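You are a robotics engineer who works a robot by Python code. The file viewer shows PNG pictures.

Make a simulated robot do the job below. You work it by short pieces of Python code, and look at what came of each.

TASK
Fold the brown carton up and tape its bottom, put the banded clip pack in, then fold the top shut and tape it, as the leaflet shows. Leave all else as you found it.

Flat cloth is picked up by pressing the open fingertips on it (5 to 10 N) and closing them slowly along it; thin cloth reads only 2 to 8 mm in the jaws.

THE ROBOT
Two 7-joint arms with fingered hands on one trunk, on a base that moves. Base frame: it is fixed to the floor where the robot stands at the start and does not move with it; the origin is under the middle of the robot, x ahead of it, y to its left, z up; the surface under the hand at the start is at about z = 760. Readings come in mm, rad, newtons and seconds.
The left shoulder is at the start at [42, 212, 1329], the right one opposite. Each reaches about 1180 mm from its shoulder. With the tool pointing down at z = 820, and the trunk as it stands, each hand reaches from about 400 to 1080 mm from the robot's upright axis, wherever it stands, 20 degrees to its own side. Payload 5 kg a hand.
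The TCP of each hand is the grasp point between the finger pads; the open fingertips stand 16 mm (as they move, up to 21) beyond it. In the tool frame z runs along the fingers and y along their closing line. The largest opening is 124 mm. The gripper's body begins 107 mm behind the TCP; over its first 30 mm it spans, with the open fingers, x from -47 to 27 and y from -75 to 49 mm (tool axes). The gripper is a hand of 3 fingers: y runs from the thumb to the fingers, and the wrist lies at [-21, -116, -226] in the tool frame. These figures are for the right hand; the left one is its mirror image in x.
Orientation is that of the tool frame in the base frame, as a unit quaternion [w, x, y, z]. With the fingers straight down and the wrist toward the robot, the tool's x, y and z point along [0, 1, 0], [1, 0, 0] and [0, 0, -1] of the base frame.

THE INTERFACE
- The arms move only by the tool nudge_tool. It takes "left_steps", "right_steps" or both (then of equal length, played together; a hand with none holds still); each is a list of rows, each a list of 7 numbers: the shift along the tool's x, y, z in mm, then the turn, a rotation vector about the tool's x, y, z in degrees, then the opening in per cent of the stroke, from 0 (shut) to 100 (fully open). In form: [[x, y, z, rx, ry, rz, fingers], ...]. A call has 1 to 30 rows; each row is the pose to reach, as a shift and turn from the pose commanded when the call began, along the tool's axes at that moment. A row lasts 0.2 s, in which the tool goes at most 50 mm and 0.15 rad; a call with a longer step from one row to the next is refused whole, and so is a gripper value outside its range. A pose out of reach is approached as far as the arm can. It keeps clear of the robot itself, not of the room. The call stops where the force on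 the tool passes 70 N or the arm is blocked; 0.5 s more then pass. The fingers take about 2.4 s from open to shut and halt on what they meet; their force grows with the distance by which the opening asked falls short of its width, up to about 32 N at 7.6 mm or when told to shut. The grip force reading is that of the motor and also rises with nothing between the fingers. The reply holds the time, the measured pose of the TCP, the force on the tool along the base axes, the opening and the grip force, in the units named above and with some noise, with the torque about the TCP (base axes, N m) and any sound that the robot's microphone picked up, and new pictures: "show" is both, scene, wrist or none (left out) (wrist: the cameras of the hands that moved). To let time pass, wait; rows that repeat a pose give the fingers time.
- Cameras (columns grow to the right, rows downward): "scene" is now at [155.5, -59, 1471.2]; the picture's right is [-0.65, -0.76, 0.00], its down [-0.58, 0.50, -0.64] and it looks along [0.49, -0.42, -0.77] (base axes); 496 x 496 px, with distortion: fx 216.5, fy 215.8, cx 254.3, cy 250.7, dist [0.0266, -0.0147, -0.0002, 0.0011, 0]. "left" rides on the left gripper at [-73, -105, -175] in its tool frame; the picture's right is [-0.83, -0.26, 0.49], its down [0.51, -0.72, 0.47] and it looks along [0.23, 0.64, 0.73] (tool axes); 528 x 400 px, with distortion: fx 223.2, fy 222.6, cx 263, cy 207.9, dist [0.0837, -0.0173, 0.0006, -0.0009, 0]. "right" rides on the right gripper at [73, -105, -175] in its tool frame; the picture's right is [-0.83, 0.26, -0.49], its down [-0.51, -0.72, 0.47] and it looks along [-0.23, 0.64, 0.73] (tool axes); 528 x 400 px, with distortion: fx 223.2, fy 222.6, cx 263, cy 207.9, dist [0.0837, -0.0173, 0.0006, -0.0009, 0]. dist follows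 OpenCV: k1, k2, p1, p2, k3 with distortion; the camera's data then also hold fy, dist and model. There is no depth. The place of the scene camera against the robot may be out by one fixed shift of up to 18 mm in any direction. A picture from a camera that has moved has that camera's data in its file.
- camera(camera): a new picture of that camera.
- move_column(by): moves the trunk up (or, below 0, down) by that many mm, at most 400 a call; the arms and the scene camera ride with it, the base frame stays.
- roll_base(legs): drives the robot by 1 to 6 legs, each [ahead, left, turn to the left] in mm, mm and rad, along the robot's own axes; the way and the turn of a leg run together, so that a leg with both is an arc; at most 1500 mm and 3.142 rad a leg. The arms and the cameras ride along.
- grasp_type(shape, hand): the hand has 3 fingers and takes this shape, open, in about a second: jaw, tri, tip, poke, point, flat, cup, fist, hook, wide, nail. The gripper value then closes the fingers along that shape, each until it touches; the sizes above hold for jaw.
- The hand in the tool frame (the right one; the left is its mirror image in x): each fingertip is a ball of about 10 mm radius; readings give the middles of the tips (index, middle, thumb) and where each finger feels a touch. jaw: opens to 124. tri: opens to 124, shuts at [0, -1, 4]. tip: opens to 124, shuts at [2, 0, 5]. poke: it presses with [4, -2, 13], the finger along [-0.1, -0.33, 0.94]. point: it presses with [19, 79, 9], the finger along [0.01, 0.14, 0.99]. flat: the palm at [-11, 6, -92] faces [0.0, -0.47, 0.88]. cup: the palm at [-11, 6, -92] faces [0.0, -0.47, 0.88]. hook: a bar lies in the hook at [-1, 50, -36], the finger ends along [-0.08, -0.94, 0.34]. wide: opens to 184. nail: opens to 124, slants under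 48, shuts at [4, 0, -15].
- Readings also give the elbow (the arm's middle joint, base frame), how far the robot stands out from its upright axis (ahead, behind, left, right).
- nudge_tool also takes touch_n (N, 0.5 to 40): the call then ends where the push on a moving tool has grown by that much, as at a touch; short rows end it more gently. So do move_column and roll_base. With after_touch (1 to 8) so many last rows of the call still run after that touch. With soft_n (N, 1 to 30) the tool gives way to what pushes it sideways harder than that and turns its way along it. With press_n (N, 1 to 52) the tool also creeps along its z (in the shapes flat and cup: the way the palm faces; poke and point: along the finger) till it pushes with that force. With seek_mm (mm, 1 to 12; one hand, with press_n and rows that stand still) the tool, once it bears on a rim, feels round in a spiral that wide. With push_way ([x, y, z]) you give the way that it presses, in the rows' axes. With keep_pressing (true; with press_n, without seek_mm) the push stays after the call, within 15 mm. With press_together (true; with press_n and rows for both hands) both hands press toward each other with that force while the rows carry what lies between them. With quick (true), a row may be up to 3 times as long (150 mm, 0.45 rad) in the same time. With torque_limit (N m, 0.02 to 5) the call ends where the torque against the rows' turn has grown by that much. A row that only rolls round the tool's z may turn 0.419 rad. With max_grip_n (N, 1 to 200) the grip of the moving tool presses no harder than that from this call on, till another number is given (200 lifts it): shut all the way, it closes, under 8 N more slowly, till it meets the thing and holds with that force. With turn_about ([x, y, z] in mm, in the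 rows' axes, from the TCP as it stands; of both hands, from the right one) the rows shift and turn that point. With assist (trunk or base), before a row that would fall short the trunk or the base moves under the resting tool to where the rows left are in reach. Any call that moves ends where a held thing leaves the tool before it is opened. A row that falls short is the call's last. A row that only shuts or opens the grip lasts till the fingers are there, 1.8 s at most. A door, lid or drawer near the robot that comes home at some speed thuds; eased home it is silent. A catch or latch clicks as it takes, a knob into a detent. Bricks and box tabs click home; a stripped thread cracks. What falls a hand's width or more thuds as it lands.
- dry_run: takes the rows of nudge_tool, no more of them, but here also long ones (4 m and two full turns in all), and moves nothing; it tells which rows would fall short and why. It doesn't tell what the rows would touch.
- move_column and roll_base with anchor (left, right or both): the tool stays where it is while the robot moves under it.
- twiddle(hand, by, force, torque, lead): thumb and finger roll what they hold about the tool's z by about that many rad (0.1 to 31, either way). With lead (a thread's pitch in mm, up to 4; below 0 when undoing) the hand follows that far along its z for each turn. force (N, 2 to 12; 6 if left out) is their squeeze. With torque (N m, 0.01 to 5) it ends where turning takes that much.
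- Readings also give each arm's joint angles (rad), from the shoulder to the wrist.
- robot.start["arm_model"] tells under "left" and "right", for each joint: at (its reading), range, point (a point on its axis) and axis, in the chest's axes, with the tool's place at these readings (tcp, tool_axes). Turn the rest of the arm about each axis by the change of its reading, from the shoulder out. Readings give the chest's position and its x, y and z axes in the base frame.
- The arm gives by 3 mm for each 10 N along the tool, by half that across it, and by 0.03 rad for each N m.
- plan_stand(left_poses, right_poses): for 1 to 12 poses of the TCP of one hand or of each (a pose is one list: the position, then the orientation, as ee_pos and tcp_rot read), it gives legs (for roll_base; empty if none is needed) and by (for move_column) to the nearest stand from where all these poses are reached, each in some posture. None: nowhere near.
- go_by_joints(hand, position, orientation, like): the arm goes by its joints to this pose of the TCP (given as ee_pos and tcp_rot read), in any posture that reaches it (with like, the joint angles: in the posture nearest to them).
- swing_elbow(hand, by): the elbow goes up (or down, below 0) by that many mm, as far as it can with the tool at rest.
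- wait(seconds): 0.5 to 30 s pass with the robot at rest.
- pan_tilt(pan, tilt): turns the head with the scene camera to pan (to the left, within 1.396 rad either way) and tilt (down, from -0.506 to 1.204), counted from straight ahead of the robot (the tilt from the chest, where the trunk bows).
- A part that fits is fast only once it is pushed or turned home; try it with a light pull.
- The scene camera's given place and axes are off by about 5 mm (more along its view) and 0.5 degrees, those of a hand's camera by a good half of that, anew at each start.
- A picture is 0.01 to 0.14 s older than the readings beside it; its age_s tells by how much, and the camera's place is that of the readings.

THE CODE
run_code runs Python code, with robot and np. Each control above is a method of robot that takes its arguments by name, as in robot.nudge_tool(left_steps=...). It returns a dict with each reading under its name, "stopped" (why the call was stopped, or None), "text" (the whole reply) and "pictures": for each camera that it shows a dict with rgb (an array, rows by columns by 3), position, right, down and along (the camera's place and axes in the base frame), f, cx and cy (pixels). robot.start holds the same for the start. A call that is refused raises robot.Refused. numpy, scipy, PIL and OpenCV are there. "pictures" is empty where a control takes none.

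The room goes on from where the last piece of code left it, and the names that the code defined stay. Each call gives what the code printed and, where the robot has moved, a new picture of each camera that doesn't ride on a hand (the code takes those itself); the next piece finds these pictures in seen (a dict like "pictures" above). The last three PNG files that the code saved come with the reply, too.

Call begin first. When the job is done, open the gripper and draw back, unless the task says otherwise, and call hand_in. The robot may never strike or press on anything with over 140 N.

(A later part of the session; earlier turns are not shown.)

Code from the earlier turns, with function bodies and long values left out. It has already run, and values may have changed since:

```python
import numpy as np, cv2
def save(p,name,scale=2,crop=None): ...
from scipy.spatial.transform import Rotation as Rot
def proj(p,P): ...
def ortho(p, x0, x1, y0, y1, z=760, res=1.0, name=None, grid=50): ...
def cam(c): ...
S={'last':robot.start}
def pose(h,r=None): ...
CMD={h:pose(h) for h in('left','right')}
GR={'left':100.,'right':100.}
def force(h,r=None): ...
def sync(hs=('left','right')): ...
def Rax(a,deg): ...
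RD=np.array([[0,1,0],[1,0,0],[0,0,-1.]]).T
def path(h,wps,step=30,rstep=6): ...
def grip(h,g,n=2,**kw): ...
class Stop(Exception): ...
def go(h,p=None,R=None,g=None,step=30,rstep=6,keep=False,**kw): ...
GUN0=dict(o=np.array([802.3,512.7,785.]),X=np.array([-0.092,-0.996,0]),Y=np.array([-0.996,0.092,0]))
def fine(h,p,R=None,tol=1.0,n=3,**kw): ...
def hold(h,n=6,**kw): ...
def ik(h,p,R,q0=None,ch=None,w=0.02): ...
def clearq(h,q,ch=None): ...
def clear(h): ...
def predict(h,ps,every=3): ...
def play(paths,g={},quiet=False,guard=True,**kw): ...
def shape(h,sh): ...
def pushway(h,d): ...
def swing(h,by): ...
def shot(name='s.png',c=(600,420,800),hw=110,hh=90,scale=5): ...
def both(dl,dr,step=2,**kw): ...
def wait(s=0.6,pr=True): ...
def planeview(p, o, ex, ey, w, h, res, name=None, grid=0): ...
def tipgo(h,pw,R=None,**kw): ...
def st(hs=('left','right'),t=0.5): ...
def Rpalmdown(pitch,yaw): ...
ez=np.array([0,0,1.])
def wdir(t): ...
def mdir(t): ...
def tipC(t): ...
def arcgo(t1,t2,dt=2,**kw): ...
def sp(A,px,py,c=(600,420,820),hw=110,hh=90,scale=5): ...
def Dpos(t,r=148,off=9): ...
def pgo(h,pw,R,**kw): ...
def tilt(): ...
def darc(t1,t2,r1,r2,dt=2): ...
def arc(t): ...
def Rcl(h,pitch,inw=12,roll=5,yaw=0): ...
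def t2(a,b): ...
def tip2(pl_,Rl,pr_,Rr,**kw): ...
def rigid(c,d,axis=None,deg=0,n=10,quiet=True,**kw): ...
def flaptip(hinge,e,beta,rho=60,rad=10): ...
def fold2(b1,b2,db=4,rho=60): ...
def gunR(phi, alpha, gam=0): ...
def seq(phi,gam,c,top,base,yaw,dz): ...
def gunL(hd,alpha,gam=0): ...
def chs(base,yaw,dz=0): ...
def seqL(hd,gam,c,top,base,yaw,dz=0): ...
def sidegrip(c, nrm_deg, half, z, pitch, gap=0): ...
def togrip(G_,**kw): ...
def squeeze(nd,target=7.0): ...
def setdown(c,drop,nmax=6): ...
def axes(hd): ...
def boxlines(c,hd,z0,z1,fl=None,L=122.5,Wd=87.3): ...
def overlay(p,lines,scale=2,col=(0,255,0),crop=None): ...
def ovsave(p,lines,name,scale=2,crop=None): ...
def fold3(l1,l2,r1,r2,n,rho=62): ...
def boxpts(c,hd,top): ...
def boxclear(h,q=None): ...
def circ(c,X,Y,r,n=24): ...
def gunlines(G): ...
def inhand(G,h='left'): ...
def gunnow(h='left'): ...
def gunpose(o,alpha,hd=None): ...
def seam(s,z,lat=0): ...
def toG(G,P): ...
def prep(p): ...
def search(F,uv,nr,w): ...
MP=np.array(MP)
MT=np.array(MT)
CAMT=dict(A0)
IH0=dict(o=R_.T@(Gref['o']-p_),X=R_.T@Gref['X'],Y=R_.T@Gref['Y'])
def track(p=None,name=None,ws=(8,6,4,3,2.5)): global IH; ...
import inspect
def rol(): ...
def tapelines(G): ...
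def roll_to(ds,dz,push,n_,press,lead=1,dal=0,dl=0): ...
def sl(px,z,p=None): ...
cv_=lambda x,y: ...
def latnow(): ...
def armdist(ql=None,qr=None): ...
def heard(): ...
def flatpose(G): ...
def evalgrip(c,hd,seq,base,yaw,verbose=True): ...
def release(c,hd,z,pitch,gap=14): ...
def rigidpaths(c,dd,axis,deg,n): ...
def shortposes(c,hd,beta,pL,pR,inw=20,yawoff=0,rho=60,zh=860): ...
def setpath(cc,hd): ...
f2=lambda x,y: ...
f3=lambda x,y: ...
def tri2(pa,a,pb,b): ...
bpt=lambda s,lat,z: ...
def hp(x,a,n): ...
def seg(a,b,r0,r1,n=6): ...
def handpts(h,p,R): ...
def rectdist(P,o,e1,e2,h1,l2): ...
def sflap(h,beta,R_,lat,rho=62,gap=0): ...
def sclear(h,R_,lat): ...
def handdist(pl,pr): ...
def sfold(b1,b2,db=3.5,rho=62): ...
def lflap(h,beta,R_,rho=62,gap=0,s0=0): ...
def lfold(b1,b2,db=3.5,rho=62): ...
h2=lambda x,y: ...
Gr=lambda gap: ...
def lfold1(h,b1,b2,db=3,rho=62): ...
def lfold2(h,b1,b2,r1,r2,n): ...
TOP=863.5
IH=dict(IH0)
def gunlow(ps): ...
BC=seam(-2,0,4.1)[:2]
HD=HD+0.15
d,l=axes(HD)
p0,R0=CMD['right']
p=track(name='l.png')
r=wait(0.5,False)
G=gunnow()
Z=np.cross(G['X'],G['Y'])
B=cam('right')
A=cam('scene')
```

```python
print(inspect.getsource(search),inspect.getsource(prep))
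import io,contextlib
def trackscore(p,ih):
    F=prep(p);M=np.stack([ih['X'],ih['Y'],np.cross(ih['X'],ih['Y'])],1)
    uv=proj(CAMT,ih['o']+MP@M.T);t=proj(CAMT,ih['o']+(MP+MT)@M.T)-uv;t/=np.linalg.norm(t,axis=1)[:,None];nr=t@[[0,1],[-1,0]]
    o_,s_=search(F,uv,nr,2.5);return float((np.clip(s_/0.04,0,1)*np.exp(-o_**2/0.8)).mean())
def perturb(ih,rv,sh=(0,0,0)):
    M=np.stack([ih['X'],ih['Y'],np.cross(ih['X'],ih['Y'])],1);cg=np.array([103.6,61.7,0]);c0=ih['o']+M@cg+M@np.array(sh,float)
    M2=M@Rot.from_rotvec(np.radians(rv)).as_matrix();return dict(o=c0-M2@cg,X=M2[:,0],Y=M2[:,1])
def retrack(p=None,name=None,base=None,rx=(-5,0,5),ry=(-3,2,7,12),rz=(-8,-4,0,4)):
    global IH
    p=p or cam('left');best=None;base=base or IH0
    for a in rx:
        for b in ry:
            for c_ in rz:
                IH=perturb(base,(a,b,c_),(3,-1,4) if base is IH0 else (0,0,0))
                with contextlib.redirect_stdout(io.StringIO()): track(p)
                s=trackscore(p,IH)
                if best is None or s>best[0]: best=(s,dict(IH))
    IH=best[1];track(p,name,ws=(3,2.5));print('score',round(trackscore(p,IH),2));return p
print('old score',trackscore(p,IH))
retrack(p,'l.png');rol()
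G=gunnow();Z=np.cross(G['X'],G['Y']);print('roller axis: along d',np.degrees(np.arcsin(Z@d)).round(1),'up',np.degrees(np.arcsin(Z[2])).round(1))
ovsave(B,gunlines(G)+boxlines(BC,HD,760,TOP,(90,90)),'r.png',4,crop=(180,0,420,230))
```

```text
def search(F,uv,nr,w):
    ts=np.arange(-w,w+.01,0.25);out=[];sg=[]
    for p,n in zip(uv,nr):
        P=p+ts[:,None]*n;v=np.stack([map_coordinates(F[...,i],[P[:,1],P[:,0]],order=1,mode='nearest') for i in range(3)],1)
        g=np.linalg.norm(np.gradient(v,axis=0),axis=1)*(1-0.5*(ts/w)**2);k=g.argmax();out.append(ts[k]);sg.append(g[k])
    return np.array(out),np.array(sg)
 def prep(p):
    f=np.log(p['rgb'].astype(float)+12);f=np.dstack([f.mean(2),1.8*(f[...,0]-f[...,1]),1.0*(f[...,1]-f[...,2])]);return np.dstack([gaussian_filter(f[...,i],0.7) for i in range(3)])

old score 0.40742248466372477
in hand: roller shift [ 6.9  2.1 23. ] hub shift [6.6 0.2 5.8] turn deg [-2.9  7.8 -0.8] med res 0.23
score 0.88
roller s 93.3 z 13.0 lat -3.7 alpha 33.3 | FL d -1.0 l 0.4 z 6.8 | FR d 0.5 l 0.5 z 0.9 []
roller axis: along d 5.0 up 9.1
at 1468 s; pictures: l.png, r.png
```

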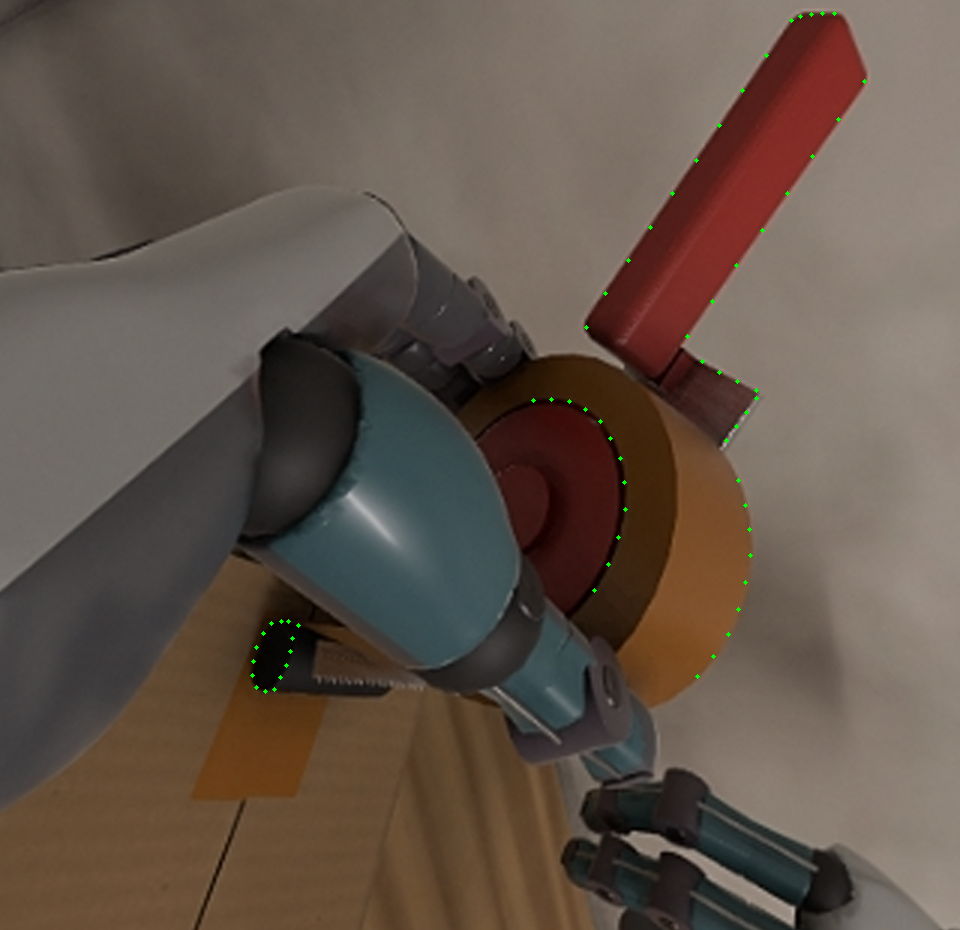

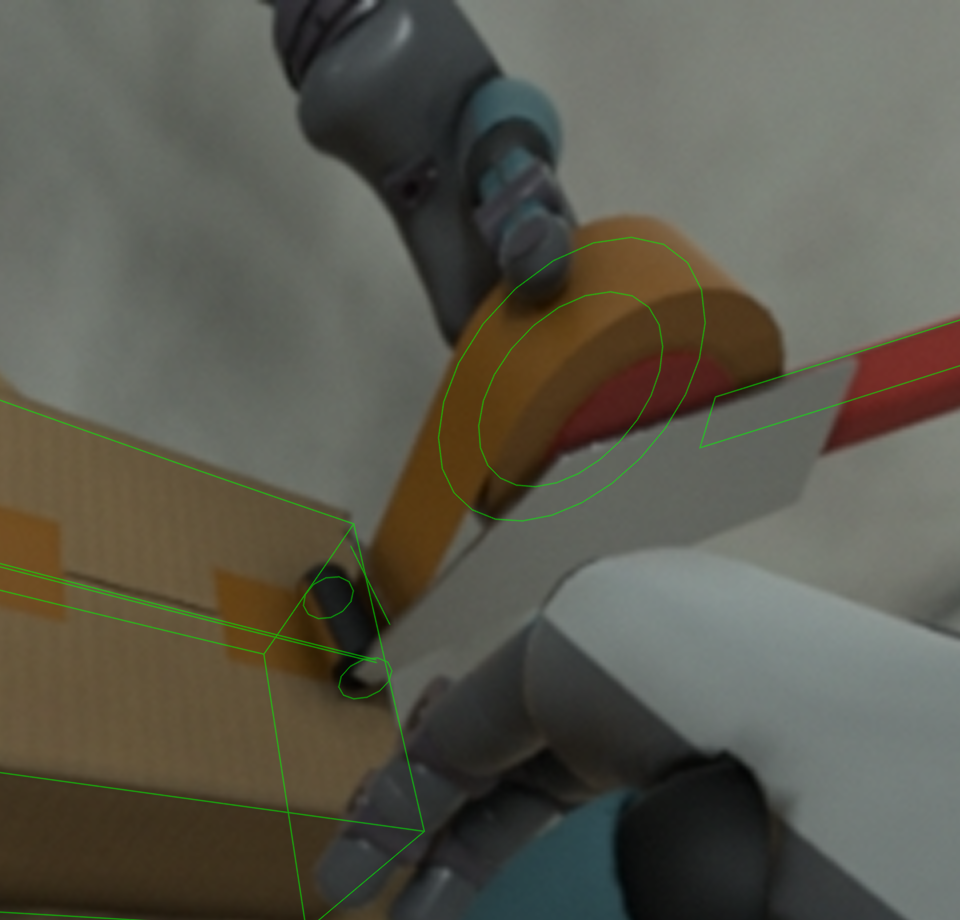

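```python
def gtilt():
    G=gunnow();Z=np.cross(G['X'],G['Y']);d,l=axes(HD);return np.degrees(np.arcsin(Z@d)).round(1),np.degrees(np.arcsin(Z[2])).round(1)
def trk(name=None):
    global IH
    p=cam('left');ih=dict(IH)
    with contextlib.redirect_stdout(io.StringIO()): track(p,name)
    s=trackscore(p,IH)
    if s<0.72:
        retrack(p,name,base=ih,rx=(-3,0,3),ry=(-5,0,5),rz=(-4,0,4));s=trackscore(p,IH)
    Mr=np.stack([IH0['X'],IH0['Y'],np.cross(IH0['X'],IH0['Y'])],1);M=np.stack([IH['X'],IH['Y'],np.cross(IH['X'],IH['Y'])],1);cg=np.array([103.6,61.7,0])
    print('  score',round(s,2),'hub',(Mr.T@(IH['o']+M@cg-IH0['o']-Mr@cg)).round(1),'turn',np.degrees(Rot.from_matrix(Mr.T@M).as_rotvec()).round(1),'yaw/lean',gtilt(),'w',S['last']['left_width']);rol();return p
sync();hold('left',2,press_n=5,push_way=pushway('left',-ez),keep_pressing=True,quiet=True)
RH=Rax('z',HD+75)@RD;sync(['right'])
qr=ik('right',seam(-45,18),RH)[0];print(armdist(None,qr),armdist(ik('left',*gunpose(seam(136,-52),48))[0],qr),clearq('left',ik('left',*gunpose(seam(136,-52),48))[0]),boxclear('left',ik('left',*gunpose(seam(136,-52),48))[0]))
play({'right':path('right',[(seam(-45,60,-80),RH),(seam(-45,45,0),RH),(seam(-45,24,0),RH)],20,5)},{'right':62},quiet=True)
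hold('right',8,press_n=18,keep_pressing=True,quiet=True);trk()
def rollg(s,z,al,push,press,n_,lat=1.5,lead=0):
    # like roll_to, but ends with the gun upright and on the seam
    d,l=axes(HD);sync(['left']);G=gunnow();o=G['o']-np.r_[BC,TOP];p0,R0=CMD['left']
    o1=seam(o@d+s,o[2]+z,lat);p1,R1=gunpose(o1,al);dr=Rot.from_matrix(R1@R0.T).as_rotvec()
    ps=[(p0,R0)]*lead
    for t in np.linspace(0,1,n_+1)[1:]:
        R_=Rot.from_rotvec(dr*t).as_matrix()@R0;ps.append((G['o']+(o1-G['o'])*t-R_@IH['o'],R_))
    w=push[0]*d+push[1]*ez;w/=np.linalg.norm(w)
    play({'left':ps},quiet=True,press_n=press,push_way=pushway('left',w));rol()
rollg(2,-1,33,(0,-1),4,10,lat=-1);trk('l.png')
B=cam('right');save(B,'r.png',2)
```

```text
148 158 {'leaf': 605, 'wall': 297, 'lwall': 163, 'table': 137, 'elbow': array([   4.,  724., 1016.])} 49
  score 0.89 hub [ 5.9 -0.4  5.8] turn [-2.4  6.9 -0.3] yaw/lean (np.float64(4.3), np.float64(8.2)) w 115.0
roller s 93.4 z 13.9 lat -1.3 alpha 34.0 | FL d -0.2 l -0.9 z 4.1 | FR d -0.5 l -2.5 z 16.1 []
roller s 95.8 z 13.6 lat -1.5 alpha 33.0 | FL d -1.7 l -0.1 z 4.4 | FR d 1.0 l -1.2 z 17.7 []
  score 0.88 hub [ 5.1 -0.7  5.8] turn [-1.8  6.   0.4] yaw/lean (np.float64(-0.2), np.float64(-0.9)) w 115.0
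roller s 96.7 z 12.2 lat 0.9 alpha 33.7 | FL d -1.7 l -0.1 z 4.4 | FR d 1.0 l -1.2 z 17.7 []
at 1477 s; pictures: scene, l.png, r.png
```

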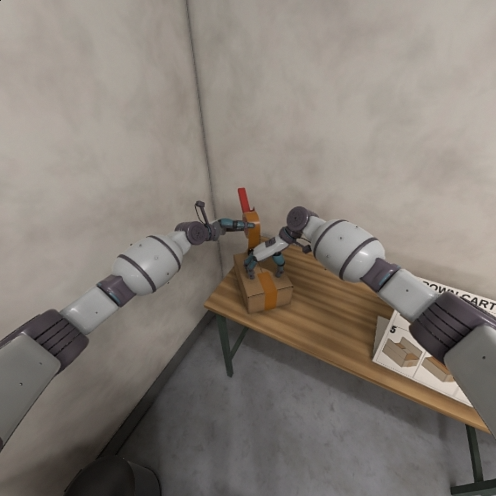

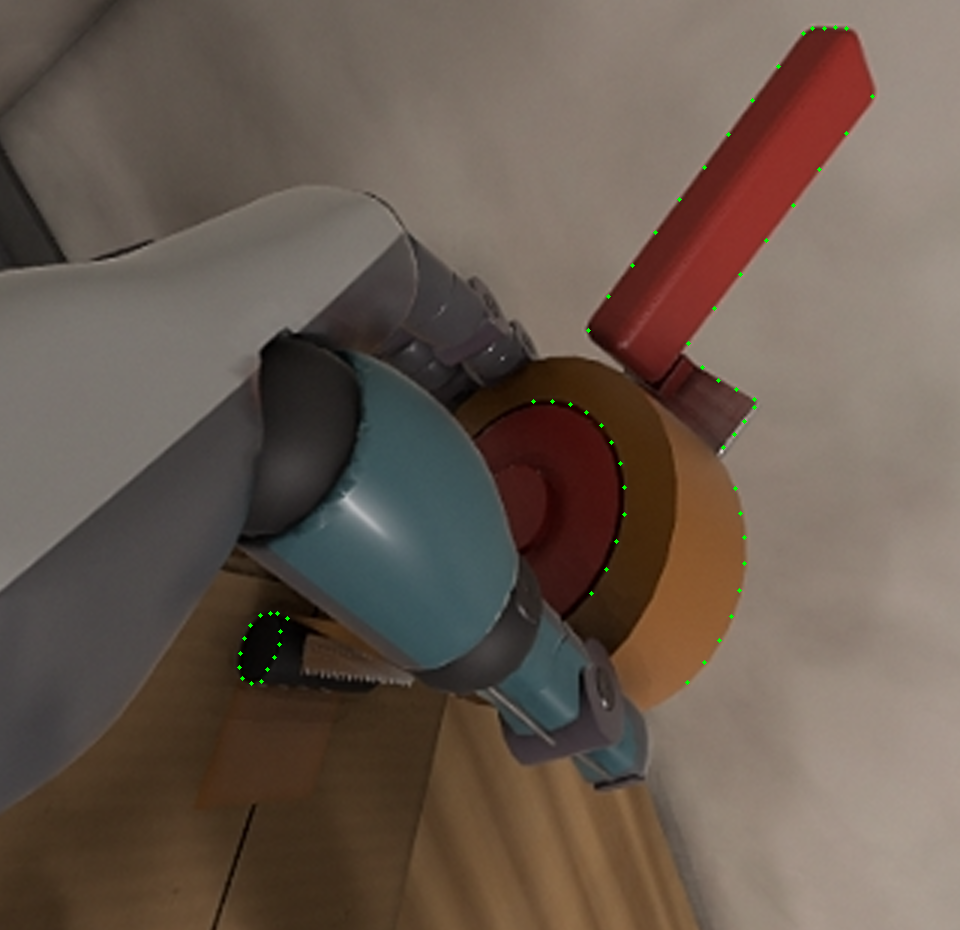

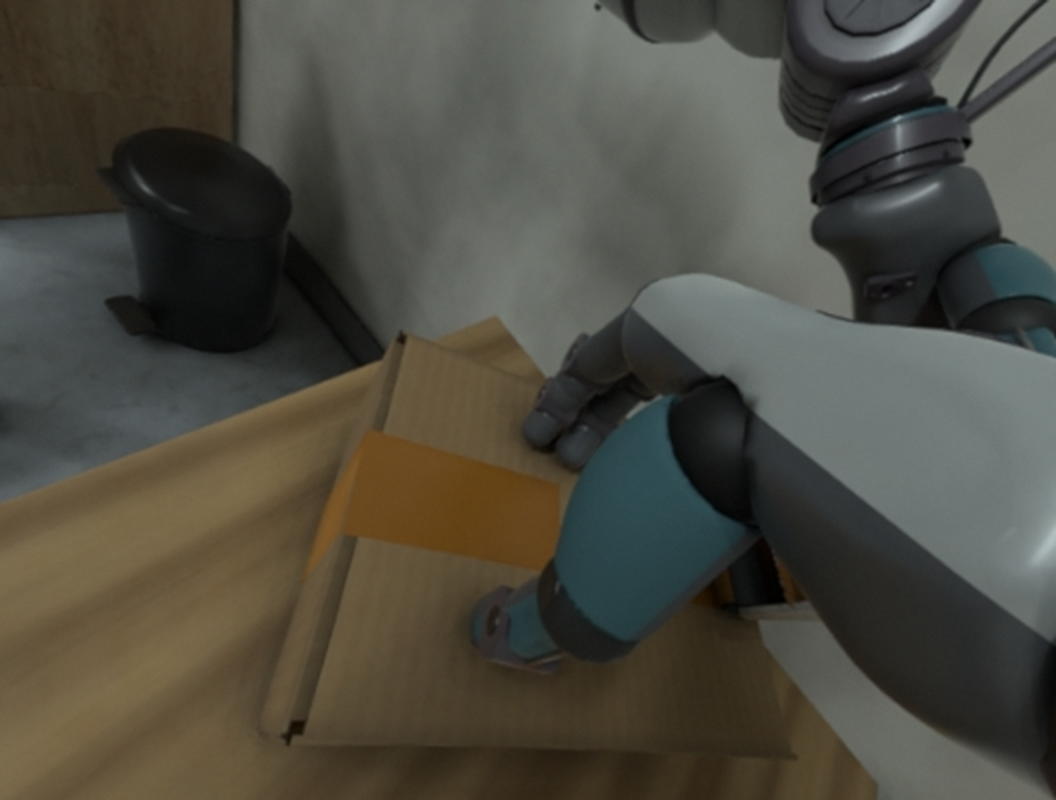

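```python
rollg(20,0,31,(0,-1),5,6,lead=1);trk()
rollg(9,-3,31,(-0.35,-1),4,3);
rollg(5,-6,31,(-1,-1),4,3);trk()
rollg(-1,-5,30,(-1,0),4,4);trk()
```

```text
roller s 116.5 z 10.8 lat 0.8 alpha 31.1 | FL d -0.7 l -1.0 z 3.9 | FR d 0.4 l 1.6 z 18.7 ['heard: rip']
  score 0.87 hub [ 5.5 -0.6  5.9] turn [-1.5  5.4 -0.5] yaw/lean (np.float64(-0.5), np.float64(-0.7)) w 114.6
roller s 115.3 z 11.9 lat 2.1 alpha 30.3 | FL d -0.7 l -1.0 z 3.9 | FR d 0.4 l 1.6 z 18.7 ['heard: rip']
roller s 126.5 z 8.7 lat 4.8 alpha 30.9 | FL d 3.2 l -0.2 z 5.7 | FR d 0.6 l -0.0 z 18.0 []
roller s 133.5 z 2.1 lat 1.0 alpha 31.8 | FL d 1.5 l -0.3 z -0.4 | FR d -0.7 l 0.7 z 17.2 []
  score 0.87 hub [ 3.3 -2.1  5.6] turn [-1.3  4.1  3.2] yaw/lean (np.float64(-0.9), np.float64(-0.6)) w 115.2
roller s 139.4 z -3.6 lat 3.9 alpha 35.4 | FL d 1.5 l -0.3 z -0.4 | FR d -0.7 l 0.7 z 17.2 []
roller s 139.3 z -8.2 lat 1.1 alpha 31.1 | FL d 7.2 l -0.4 z 1.2 | FR d -1.4 l -0.3 z 18.4 ['heard: rip']
  score 0.86 hub [ 5.2 -3.4  5.5] turn [-0.9  4.5  2. ] yaw/lean (np.float64(0.6), np.float64(-0.0)) w 114.3
roller s 139.5 z -7.3 lat 0.8 alpha 29.9 | FL d 7.2 l -0.4 z 1.2 | FR d -1.4 l -0.3 z 18.4 ['heard: rip']
at 1482 s; pictures: scene
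```

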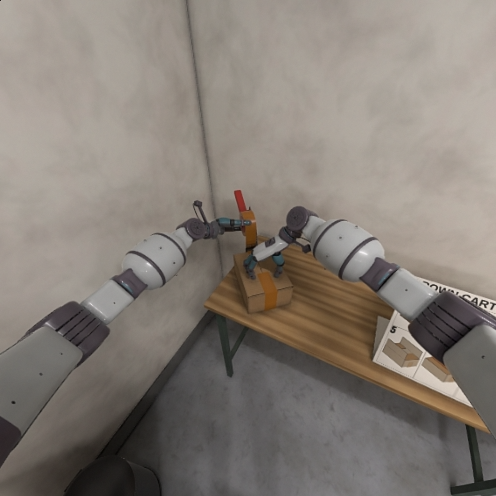

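```python
rollg(0,-22,30,(-1,0),4,8);trk()
rollg(0,-52-(gunnow()['o'][2]-TOP),30,(-1,0),4,8);trk()
def cut():
    for al in(38,44,47,50,53,56):
        rollg(-1.5,0,al,(-1,0),4,4)
        if any('snap' in e for e in heard()): return True
        if al>=44:
            roll_to(0,0,(-1,0),3,4,lead=2)
            if any('snap' in e for e in heard()): return True
    return False
print('cut',cut());trk()
```

```text
roller s 140.3 z -29.6 lat 0.9 alpha 29.9 | FL d 6.4 l 0.4 z 1.0 | FR d -1.1 l 0.7 z 18.3 ['heard: rip']
  score 0.89 hub [ 6.2 -3.   5.6] turn [-0.9  5.3  0.5] yaw/lean (np.float64(0.6), np.float64(0.4)) w 113.8
roller s 138.3 z -27.2 lat -0.7 alpha 28.4 | FL d 6.4 l 0.4 z 1.0 | FR d -1.1 l 0.7 z 18.3 ['heard: rip']
roller s 138.8 z -52.6 lat -0.4 alpha 29.4 | FL d 4.2 l 0.2 z 0.7 | FR d -1.5 l 0.8 z 17.7 ['heard: rip']
  score 0.9 hub [ 6.  -2.3  5.1] turn [-1.4  5.6  0. ] yaw/lean (np.float64(-0.1), np.float64(0.6)) w 112.5
roller s 137.4 z -51.5 lat -0.8 alpha 28.9 | FL d 4.2 l 0.2 z 0.7 | FR d -1.5 l 0.8 z 17.7 ['heard: rip']
roller s 142.4 z -50.5 lat 2.1 alpha 37.5 | FL d 0.4 l -0.1 z 0.1 | FR d -0.4 l 1.1 z 18.1 []
roller s 138.0 z -49.9 lat 1.3 alpha 43.8 | FL d 2.2 l 0.1 z 0.3 | FR d -1.5 l 1.2 z 18.4 []
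roller s 137.3 z -48.7 lat 1.6 alpha 44.2 | FL d 3.0 l 0.0 z -0.5 | FR d -0.3 l -0.1 z 18.8 []
roller s 138.6 z -50.2 lat 2.9 alpha 47.1 | FL d 2.9 l 1.1 z -1.3 | FR d -1.2 l 0.6 z 18.3 ['heard: snap']
cut True
  score 0.83 hub [ 5.  -2.5  5.5] turn [-1.1  5.   0.6] yaw/lean (np.float64(-0.6), np.float64(-0.8)) w 113.9
roller s 139.2 z -51.4 lat 3.9 alpha 47.6 | FL d 2.9 l 1.1 z -1.3 | FR d -1.2 l 0.6 z 18.3 ['heard: snap']
at 1491 s; pictures: scene
```

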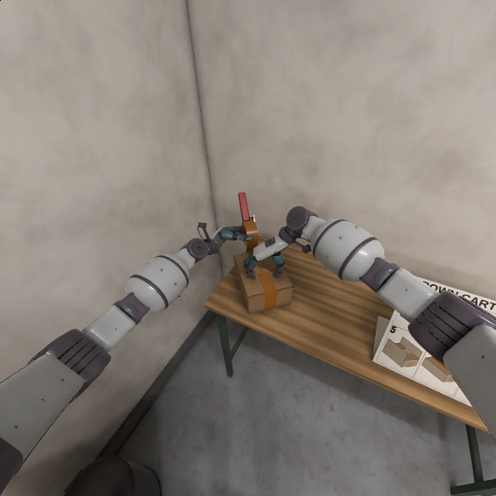

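```python
sync(['left'])
play({'left':path('left',[gunpose(seam(168,-48),47)],6,3)},quiet=True);rol()
play({'left':path('left',[gunpose(seam(200,-25),44)],12,3)},quiet=True)
p=trk();_=planeview(p,seam(124,10,-100),l,-ez,200,130,0.3,'w.png',grid=10)
sync();p0,R0=CMD['right']
try: go('right',p0+15*ez,step=5,quiet=True)
except Stop as e: pass
sync(['right'])
play({'right':path('right',[(p0+70*ez,R0),(seam(-40,220,-230),Rax('z',85)@RD),([480,-60,1220],Rax('z',45)@RD)],30,6)},{'right':100},quiet=True)
sync(['left'])
play({'left':path('left',[gunpose(seam(170,120),45)],25,5)},quiet=True);print(clear('left'))
A=shot('s.png',c=(570,520,860),hw=60,hh=60,scale=7)
GP=dict(o=GUN0['o']+[-5,-75,0],X=GUN0['X'],Y=GUN0['Y'])
pG,RG=flatpose(GP);print(pG)
ps=path('left',[([620,500,1100],None),([620,420,1050],RG)],15,4);print(len(ps),predict('left',ps),gunlow(ps))
for k in range(0,len(ps),8):
    play({'left':ps[k:k+8]},quiet=True);c_=clear('left')
    if c_['lwall']<70: print(c_);break
trk();print(clear('left'))
```

```text
roller s 165.2 z -46.9 lat -0.7 alpha 46.5 | FL d 0.0 l 0.2 z 0.7 | FR d -1.5 l 0.3 z 17.8 []
  score 0.87 hub [ 4.2 -1.6  5.6] turn [-0.7  4.   0.3] yaw/lean (np.float64(-0.5), np.float64(-0.8)) w 114.2
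roller s 195.1 z -24.6 lat 1.4 alpha 43.3 | FL d 0.1 l -0.8 z -0.6 | FR d 0.5 l -0.2 z 18.3 []
{'leaf': 636, 'wall': 271, 'lwall': 137, 'table': 282, 'elbow': array([  33.,  757., 1072.])}
[724.701 339.515 798.75 ]
44 ({'leaf': 351, 'lwall': 132, 'wall': 275, 'table': 277}, np.float64(0.017434185109896576), array([ 1.563,  0.465, -1.213,  1.5  ,  1.122, -1.144,  0.138])) 945.2016062941236
  score 0.87 hub [ 4.1 -0.4  6.2] turn [-0.9  3.7  0.1] yaw/lean (np.float64(0.2), np.float64(-89.4)) w 112.9
roller s 89.8 z 175.4 lat -83.1 alpha -179.3 | FL d 0.0 l 0.2 z 0.6 | FR d -1.0 l 0.3 z 0.3 []
{'leaf': 351, 'wall': 276, 'lwall': 172, 'table': 368, 'elbow': array([ 162.,  728., 1227.])}
at 1519 s; pictures: scene, w.png, s.png
```

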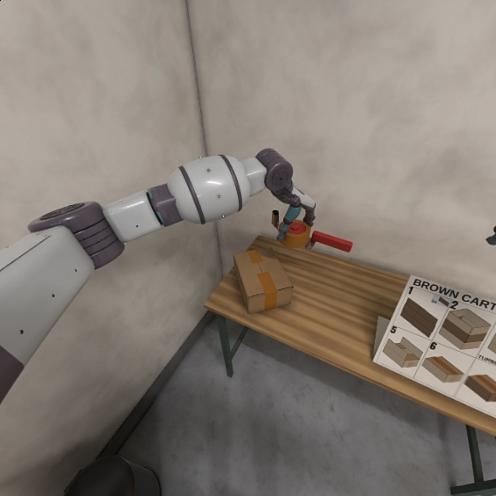

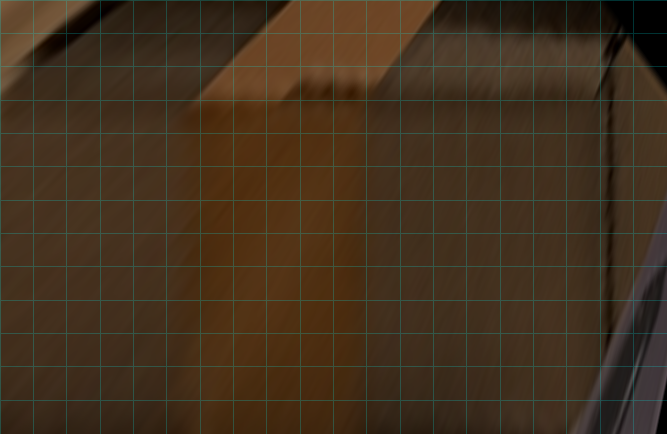

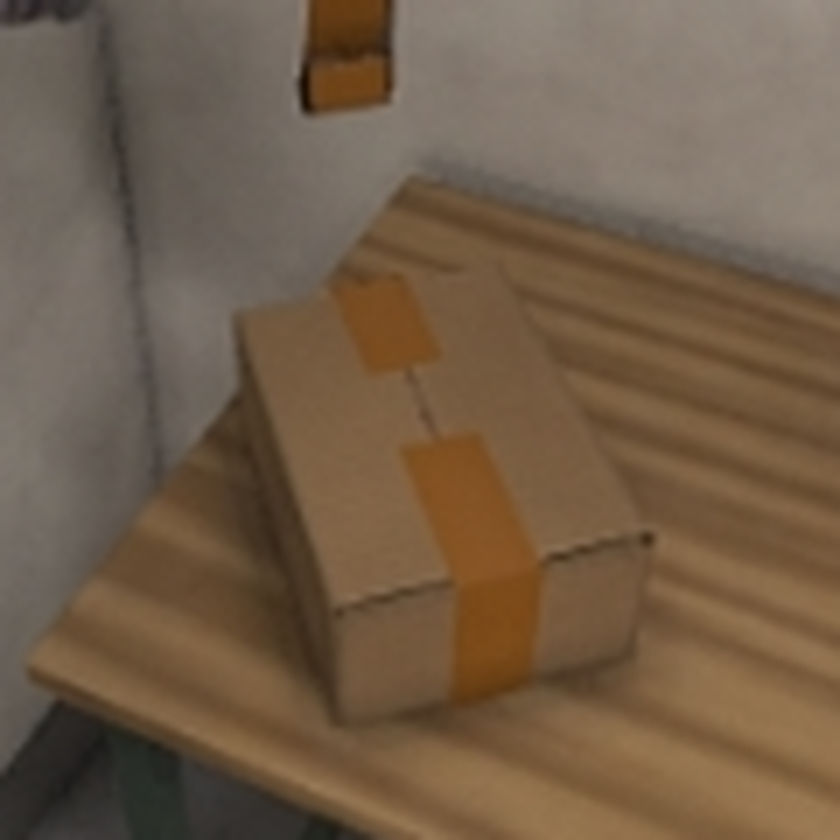

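```python
GABLE=False
pG,RG=flatpose(GP)
go('left',pG+[0,0,130],RG,quiet=True);go('left',pG+[0,0,20],RG,step=15,quiet=True);print(clear('left'),boxclear('left'))
trk();pG,RG=flatpose(GP)
go('left',pG+[0,0,-5],RG,step=3,touch_n=5);wait(0.5,False)
sync(['left']);go('left',CMD['left'][0]+[0,0,-1.5],step=1,quiet=True);wait(0.5,False);print(force('left'))
try: play({'left':[CMD['left']]*8},{'left':list(np.linspace(80,100,6))+[100,100]},quiet=True)
except Stop as e: print(e)
shape('left','wide');sync(['left']);p0,R0=CMD['left']
go('left',p0+[0,0,45],step=10,quiet=True)
go('left',p0+[-30,95,105],Rax('z',-30.5)@RD,quiet=True)
B=cam('left');_=ortho(B,630,850,110,500,z=813,res=0.35,name='o.png',grid=20)
```

```text
{'leaf': 236, 'wall': 172, 'lwall': 340, 'table': 137, 'elbow': array([ 223.,  560., 1132.])} 106
  score 0.89 hub [ 4.2 -0.5  6.6] turn [-0.6  3.2  0.6] yaw/lean (np.float64(0.7), np.float64(-89.3)) w 113.2
roller s 114.0 z -56.5 lat -213.0 alpha -179.5 | FL d 0.5 l 0.8 z 0.3 | FR d 0.3 l 0.6 z 0.2 []
L p [725.5 337.9 803.1] y [ 0.87 -0.49 -0.01] z [ 0.02  0.06 -1.  ] F [ 1.  -0.7 -2. ] T [ 0.03  0.02 -0.02] w 112.8 g 31.9 q [ 1.42  0.08 -1.35  0.8   1.13 -0.75 -0.12]
  >> left_touch: [[-9.4, 51.8, -11.3], [12.9, 52.1, 7.5], [-1.2, -52.7, -10.1]] | stopped in row 9 (left hand): the force on the tool changed by as much as was asked; the commanded pose now lies on the row's line, as far along as the tool got
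[-0.102 -1.136  0.9  ]
at 1543 s; pictures: scene, o.png
```

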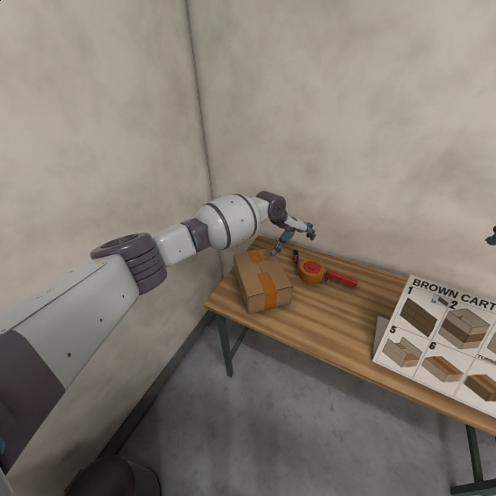

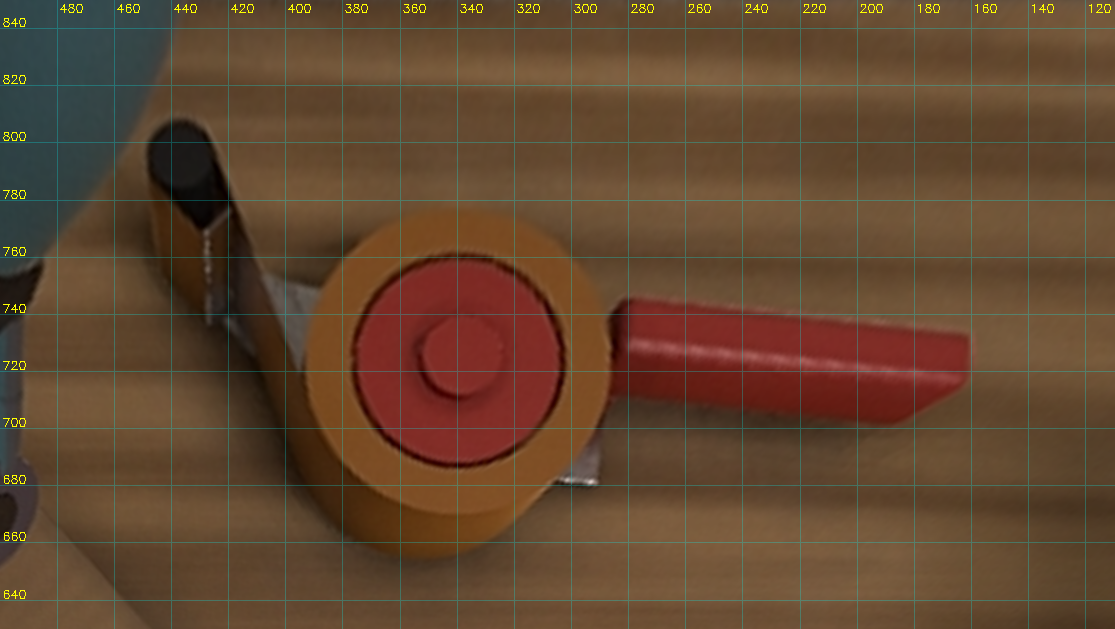

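```python
Mr=np.stack([IH0['X'],IH0['Y'],np.cross(IH0['X'],IH0['Y'])],1);h0=IH0['o']+Mr@[103.6,61.7,0];print('IH0 hub',h0.round(1),'good',(h0+Mr@[-1.7,1.5,1]).round(1),'bad',(h0+Mr@[3.5,-2.5,3]).round(1))
hub=np.array([723.5,339.3,788.]);Rg=Rax('z',-30.2)@RD
want=h0+Mr@[-1.7,1.5,1]+[0,-1.5,0]
tp=hub-Rg@want;tp[2]=797;print(tp)
go('left',tp+[0,0,60],Rg,g=76,quiet=True)
fine('left',tp+[0,0,35],Rg);print(S['last']['left_fingertips'])
go('left',tp,Rg,step=6,touch_n=4,quiet=True)
fine('left',tp,Rg)
play({'left':[CMD['left']]*12},{'left':list(np.linspace(73,45,12))});grip('left',0,n=3,max_grip_n=200)
sync(['left']);p0,R0=CMD['left']
go('left',p0+[0,0,25],step=5);r=wait(1.5,False);print(r['left_fingertips'])
IH=dict(IH0);trk('l.png')
```

```text
IH0 hub [ 3.6 -1.9  8.2] good [ 4.5 -4.   9.2] bad [ 1.4  1.8 11.2]
[725.975 332.665 797.   ]
L p [726.2 333.3 832.5] y [ 0.86 -0.5  -0.  ] z [ 0.  0. -1.] F [-0.8  0.4  0.5] T [ 0.02  0.01 -0.02] w 139.7 g 0.0 q [ 1.44  0.08 -1.31  0.82  1.2  -0.79 -0.16]
[[-8.7, 78.7, -1.0], [16.0, 80.0, 1.6], [-0.4, -79.5, -2.1]]
L p [726.2 333.  797.2] y [ 0.86 -0.51 -0.  ] z [-0.01 -0.   -1.  ] F [ 0.4 -0.1 -0.2] T [-0.01 -0.02 -0.01] w 139.7 g 0.0 q [ 1.4   0.04 -1.29  0.72  1.22 -0.76 -0.24]
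L p [726.4 332.3 798.6] y [ 0.86 -0.5  -0.01] z [-0.01  0.   -1.  ] F [-2.5  2.   4.3] T [ 0.08  0.2  -0.04] w 118.5 g 5.0 q [ 1.41  0.04 -1.29  0.72  1.22 -0.76 -0.24]
  >> left_touch: [[-6.6, 50.6, -16.2], -, [-2.9, -55.1, -14.0]]
L p [726.4 332.2 798.6] y [ 0.86 -0.5  -0.01] z [-0.01  0.   -1.  ] F [-1.7  0.7  4.6] T [0.14 0.22 0.  ] w 118.5 g 5.1 q [ 1.41  0.04 -1.29  0.72  1.22 -0.76 -0.24]
  >> left_touch: [[-6.1, 50.5, -16.7], -, [-3.8, -54.8, -14.1]]
L p [724.9 331.8 809.4] y [ 0.87 -0.5  -0.01] z [-0.01  0.   -1.  ] F [-0.8  0.4 -0.2] T [ 0.02  0.04 -0.02] w 111.4 g 9.4 q [ 1.41  0.05 -1.28  0.75  1.21 -0.78 -0.21]
  >> left_touch: [[-4.9, 51.9, 6.5], -, [-1.6, -52.6, -6.0]] | stopped in row 4 (left hand): the held thing left the tool; the commanded pose is now the measured one
Traceback (most recent call last):
  File "code194", line 11, in <module>
    go('left',p0+[0,0,25],step=5);r=wait(1.5,False);print(r['left_fingertips'])
    ~~^^^^^^^^^^^^^^^^^^^^^^^^^^^
  File "code12", line 4, in go
    return play({h:path(h,[(p,R)],step,rstep)},{h:g},**kw)
  File "code34", line 18, in play
    r=_play0(paths,g,quiet,**kw)
  File "code15", line 26, in play
    if bad: raise Stop(r['stopped'])
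            ^^^^^^^^^^^^^^^^^^^^^^^^
Stop: stopped in row 4 (left hand): the held thing left the tool; the commanded pose is now the measured one
at 1560 s; pictures: scene
```

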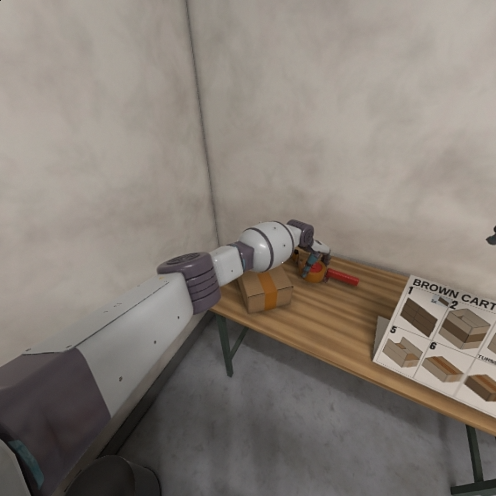

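```python
import linecache
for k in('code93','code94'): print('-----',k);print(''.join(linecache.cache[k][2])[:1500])
r=wait(0.5,False);print(r['left_fingertips'],r['left_touch'],r['left_width'],r['left_grip_force'],force('left'))
```

```text
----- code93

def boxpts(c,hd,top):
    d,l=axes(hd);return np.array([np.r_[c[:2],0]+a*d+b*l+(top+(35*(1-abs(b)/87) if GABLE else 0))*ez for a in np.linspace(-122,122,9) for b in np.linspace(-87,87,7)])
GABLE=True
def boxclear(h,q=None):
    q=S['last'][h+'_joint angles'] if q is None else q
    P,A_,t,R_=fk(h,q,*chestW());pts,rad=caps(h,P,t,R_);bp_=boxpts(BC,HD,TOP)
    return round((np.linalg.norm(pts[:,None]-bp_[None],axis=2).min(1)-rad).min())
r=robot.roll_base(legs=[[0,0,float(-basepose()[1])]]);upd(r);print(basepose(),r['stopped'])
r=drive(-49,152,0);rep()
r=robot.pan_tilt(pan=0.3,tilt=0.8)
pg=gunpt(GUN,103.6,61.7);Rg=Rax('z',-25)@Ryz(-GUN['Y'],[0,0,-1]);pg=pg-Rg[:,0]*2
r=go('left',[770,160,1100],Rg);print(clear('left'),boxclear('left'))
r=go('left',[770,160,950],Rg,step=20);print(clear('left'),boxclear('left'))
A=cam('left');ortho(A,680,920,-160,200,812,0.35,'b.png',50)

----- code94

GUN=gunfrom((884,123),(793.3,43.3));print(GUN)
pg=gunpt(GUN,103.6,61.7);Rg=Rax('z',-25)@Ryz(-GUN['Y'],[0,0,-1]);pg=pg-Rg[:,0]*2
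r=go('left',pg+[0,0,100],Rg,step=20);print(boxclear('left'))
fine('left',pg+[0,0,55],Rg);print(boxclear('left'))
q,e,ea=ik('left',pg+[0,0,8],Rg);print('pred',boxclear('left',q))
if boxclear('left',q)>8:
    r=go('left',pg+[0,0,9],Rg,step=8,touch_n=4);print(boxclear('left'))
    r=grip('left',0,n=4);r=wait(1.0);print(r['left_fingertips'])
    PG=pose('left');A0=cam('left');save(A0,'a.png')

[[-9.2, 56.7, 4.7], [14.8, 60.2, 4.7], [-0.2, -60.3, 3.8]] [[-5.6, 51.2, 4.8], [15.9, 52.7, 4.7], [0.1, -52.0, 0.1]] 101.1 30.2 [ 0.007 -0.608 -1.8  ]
at 1563 s; pictures: scene
```

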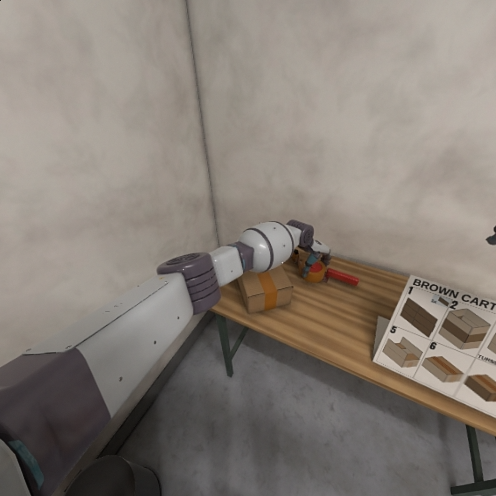

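```python
sync(['left']);GR['left']=0.
hold('left',4,max_grip_n=4,quiet=True);r=wait(0.5,False);print(r['left_width'],r['left_grip_force'],r['left_touch'])
p0,R0=CMD['left']
go('left',np.r_[p0[:2],797.5],step=1.5,touch_n=22,max_grip_n=4)
r=wait(0.5,False);print(r['left_fingertips'],force('left'))
sync(['left']);hold('left',5,max_grip_n=200)
r=wait(1,False);print(r['left_width'],r['left_grip_force'],r['left_touch'],r['left_fingertips'],force('left'),pose('left')[0])
```

```text
103.1 4.2 [[-5.2, 49.9, 4.3], [13.8, 52.1, 5.2], [0.1, -52.6, -5.0]]
L p [725.3 331.1 800. ] y [ 0.86 -0.5  -0.01] z [-0.01 -0.   -1.  ] F [-1.1 -1.   3.2] T [-0.01 -0.   -0.06] w 99.4 g 4.1 q [ 1.4   0.04 -1.28  0.73  1.21 -0.76 -0.24]
  >> left_touch: [[-4.5, 49.8, 4.8], -, [0.3, -54.1, -6.2]]
[[-9.1, 57.1, 5.1], [14.7, 61.1, 4.3], [0.3, -63.6, 3.3]] [-1.997 -0.762  3.1  ]
L p [725.4 331.1 800.4] y [ 0.86 -0.5  -0.01] z [-0.01 -0.   -1.  ] F [-1.1  0.3  3.6] T [-0.04 -0.02  0.01] w 99.8 g 31.7 q [ 1.4   0.04 -1.28  0.73  1.21 -0.76 -0.23]
  >> left_touch: [[-5.7, 50.2, 4.5], [15.9, 52.2, 4.6], [-0.1, -53.2, -2.6]]
99.8 31.9 [[-6.2, 49.6, 4.8], [16.1, 52.7, 5.1], [-0.3, -52.4, -1.6]] [[-9.0, 55.4, 4.8], [15.4, 59.4, 6.2], [-0.2, -59.8, 4.0]] [-0.081 -0.116  2.8  ] [725.37  331.137 800.4  ]
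at 1571 s; pictures: scene
```

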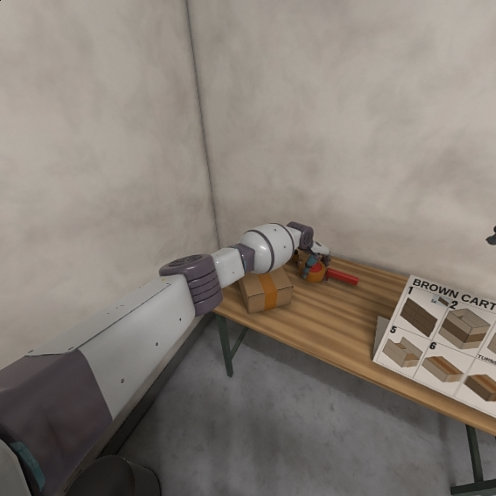

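```python
sync(['left']);hold('left',3,max_grip_n=4,quiet=True);p0,R0=CMD['left']
go('left',np.r_[p0[:2],792],step=1.5,touch_n=18,max_grip_n=4)
sync(['left']);hold('left',5,max_grip_n=200)
sync(['left']);p0,R0=CMD['left']
go('left',p0+[0,0,28],step=5)
IH=dict(IH0)
for i in range(3):
    r=wait(2,False);print(r['left_touch'],r['left_fingertips'],r['left_grip_force']);trk('l.png')
```

```text
L p [725.5 330.4 794.6] y [ 0.86 -0.51 -0.  ] z [-0. -0. -1.] F [-0.2 -2.4  9.1] T [-0.01 -0.   -0.09] w 100.2 g 3.8 q [ 1.4   0.04 -1.27  0.72  1.21 -0.75 -0.25]
  >> left_touch: [[-5.9, 51.0, 4.9], [15.0, 51.2, 5.3], [0.4, -52.9, -18.8]]
L p [725.  330.9 794.1] y [ 0.86 -0.51  0.  ] z [-0. -0. -1.] F [-0.5 -1.2  8. ] T [-0.04 -0.09 -0.13] w 94.5 g 31.3 q [ 1.4   0.04 -1.27  0.72  1.22 -0.75 -0.25]
  >> left_touch: [[-6.2, 50.0, 5.5], [15.1, 52.4, 3.4], [-0.1, -51.7, 3.3]]
L p [723.7 331.8 819.1] y [ 0.87 -0.5  -0.01] z [-0.01 -0.   -1.  ] F [-0.2 -0.7 -3.6] T [ 0.02 -0.01 -0.02] w 94.5 g 31.8 q [ 1.41  0.07 -1.27  0.79  1.18 -0.8  -0.19]
  >> left_touch: [[-6.7, 50.2, 5.1], [16.5, 52.6, 4.5], [-0.2, -52.6, 3.2]]
[[-6.0, 49.9, 4.9], [15.0, 52.7, 3.7], [-0.1, -52.1, 3.3]] [[-8.6, 56.1, 4.2], [14.8, 60.7, 4.3], [-0.6, -58.7, 2.3]] 31.7
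in hand: roller shift [-8.6  0.5 -2.7] hub shift [-5.  -5.9 -2.1] turn deg [ 0.2 -0.2 -3.5] med res 0.21
score 0.91
  score 0.91 hub [-5.  -5.9 -2.1] turn [ 0.2 -0.2 -3.5] yaw/lean (np.float64(-0.4), np.float64(-89.6)) w 94.9
roller s 116.7 z -51.8 lat -209.3 alpha 179.8 | FL d -0.3 l -0.5 z -0.5 | FR d 0.1 l -0.1 z -0.5 []
[[-6.2, 50.2, 4.3], [14.6, 52.6, 3.9], [0.3, -51.7, 3.2]] [[-8.6, 56.1, 4.2], [14.8, 60.7, 4.3], [-0.6, -58.7, 2.3]] 31.9
  score 0.92 hub [-5.  -5.9 -2.2] turn [ 0.2 -0.2 -3.5] yaw/lean (np.float64(-0.4), np.float64(-89.6)) w 94.9
roller s 116.7 z -51.9 lat -209.3 alpha 179.8 | FL d -0.3 l 0.2 z 0.0 | FR d 1.2 l -0.7 z 0.5 []
[[-5.8, 50.2, 5.3], [14.9, 52.9, 4.3], [0.1, -51.6, 3.7]] [[-8.6, 56.1, 4.2], [14.8, 60.7, 4.3], [-0.6, -58.7, 2.3]] 32.4
  score 0.91 hub [-5.  -5.9 -2.2] turn [ 0.2 -0.2 -3.5] yaw/lean (np.float64(-0.4), np.float64(-89.6)) w 94.9
roller s 116.6 z -51.9 lat -209.2 alpha 179.8 | FL d -0.3 l 0.2 z 0.2 | FR d -0.2 l 0.7 z -0.1 []
at 1589 s; pictures: scene, l.png
```

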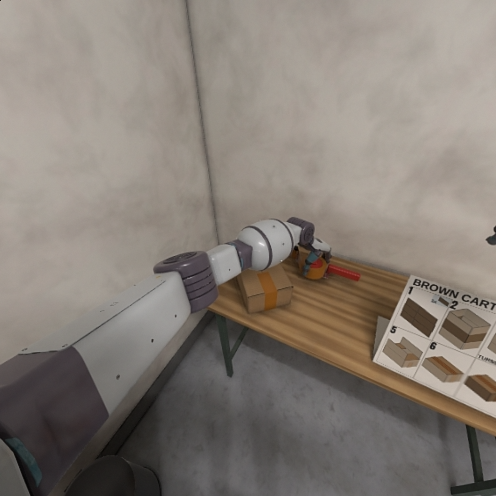

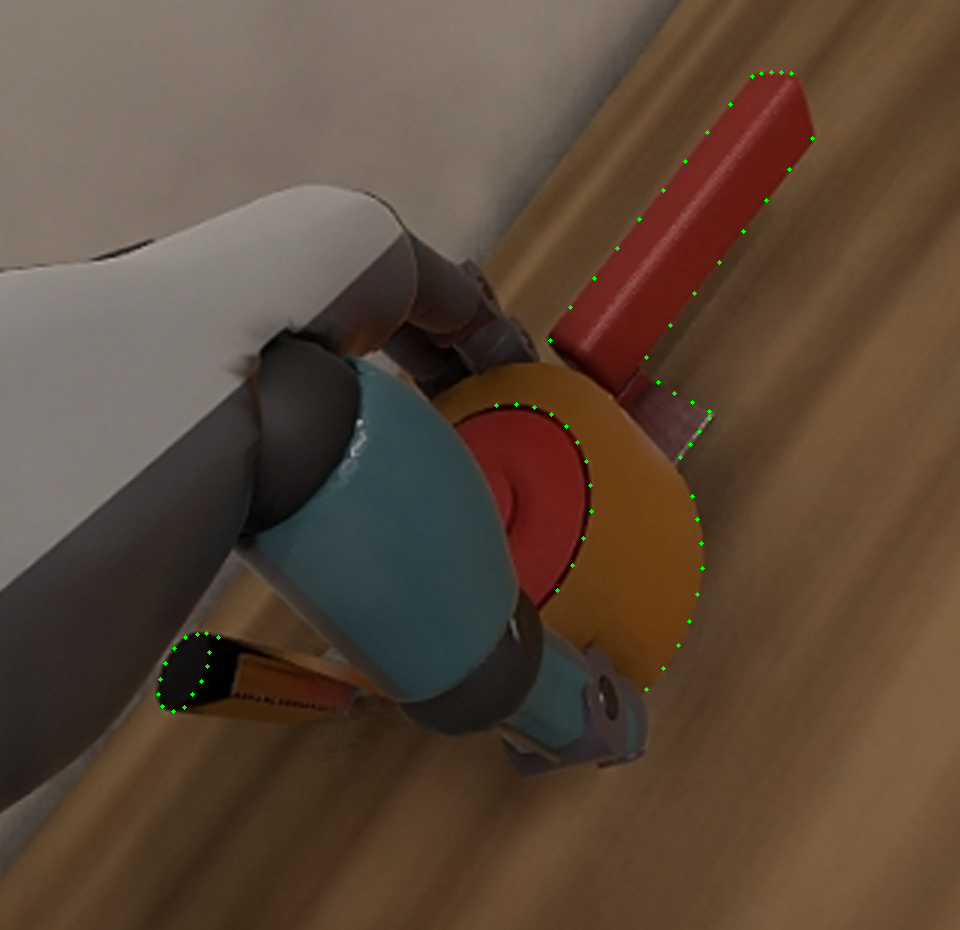

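```python
sync(['left']);p0,R0=CMD['left']
ps=path('left',[(p0+[0,0,120],R0),([620,430,1050],R0)],20,5);play({'left':ps},quiet=True);trk()
ps=path('left',[gunpose(seam(-40,140),50)],15,4);print(len(ps),predict('left',ps),gunlow(ps))
for k in range(0,len(ps),7):
    play({'left':ps[k:k+7]},quiet=True);c_=clear('left')
    if c_['lwall']<70: print(c_);break
trk();sync(['left'])
play({'left':path('left',[gunpose(seam(-150,70),70),gunpose(seam(-162,0),85)],20,5)},quiet=True);trk();print(clear('left'),S['last']['left_touch'])
RH=Rax('z',HD+77)@RD;sync(['right'])
ps=path('right',[([650,300,1110],Rax('z',98)@RD),(seam(28,90),RH),(seam(28,24),RH)],30,6);w=predict('right',ps);print(w,armdist(None,w[2]))
play({'right':ps},{'right':62},quiet=True)
r=hold('right',9,press_n=20,keep_pressing=True);print(clear('right'),armdist())
B=cam('right');_=planeview(B,seam(-160,0,110),d,-l,300,220,0.3,'r.png',grid=10)
```

```text
score 0.92 hub [-5.7 -5.8 -2. ] turn [ 0.2 -0.2 -3.7] yaw/lean (np.float64(-0.1), np.float64(-89.8)) w 95.4
roller s 106.3 z 180.3 lat -64.7 alpha -180.0 | FL d -0.2 l 0.0 z 0.3 | FR d 0.1 l 0.5 z 0.0 []
30 ({'leaf': 395, 'lwall': 104, 'wall': 282, 'table': 322}, np.float64(0.01701741088875358), array([ 0.651,  0.446, -0.309,  1.979,  0.566, -0.668,  1.774])) 962.9511673136939
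  score 0.84 hub [-6.7 -6.2 -1.8] turn [ 1.  -1.6 -3.9] yaw/lean (np.float64(-0.4), np.float64(-1.7)) w 94.4
roller s -39.2 z 138.9 lat 3.1 alpha 50.0 | FL d -0.5 l -1.2 z 0.2 | FR d -0.9 l -0.3 z -0.7 []
  score 0.87 hub [-7.  -6.  -1.9] turn [ 1.1 -1.9 -3.9] yaw/lean (np.float64(0.5), np.float64(-0.2)) w 94.8
roller s -164.2 z -0.4 lat -1.4 alpha 84.8 | FL d -0.4 l -0.2 z 0.8 | FR d 1.2 l 0.6 z 0.3 []
{'leaf': 394, 'wall': 568, 'lwall': 348, 'table': 999, 'elbow': array([-254.,  552.,  872.])} [[-6.4, 49.0, 5.4], [14.7, 52.4, 3.8], [0.8, -53.4, 2.2]]
({'leaf': 147, 'lwall': 397, 'wall': 192, 'table': 202}, np.float64(0.009241633617143322), array([ 1.443,  0.111, -1.099,  0.789,  1.598, -1.332, -1.291])) 191
R p [588.8 537.1 879.6] y [-0.49  0.87  0.01] z [ 0.    0.01 -1.  ] F [ 0.8 -0.8 18. ] T [-0.03 -0.02  0.12] w 76.4 g 0.1 q [ 1.43  0.09 -1.05  0.77  1.56 -1.34 -1.31]
  >> left_touch: [[-5.4, 49.3, 5.2], [14.4, 52.4, 3.8], [0.2, -52.8, 2.2]] | right_touch: [[14.3, 51.6, 16.1], [-9.0, 46.9, 16.5], [4.6, -56.3, 14.9]]
{'leaf': 182, 'wall': 213, 'lwall': 397, 'table': 195, 'elbow': array([ 354.,  129., 1137.])} 184
at 1618 s; pictures: scene, r.png
```

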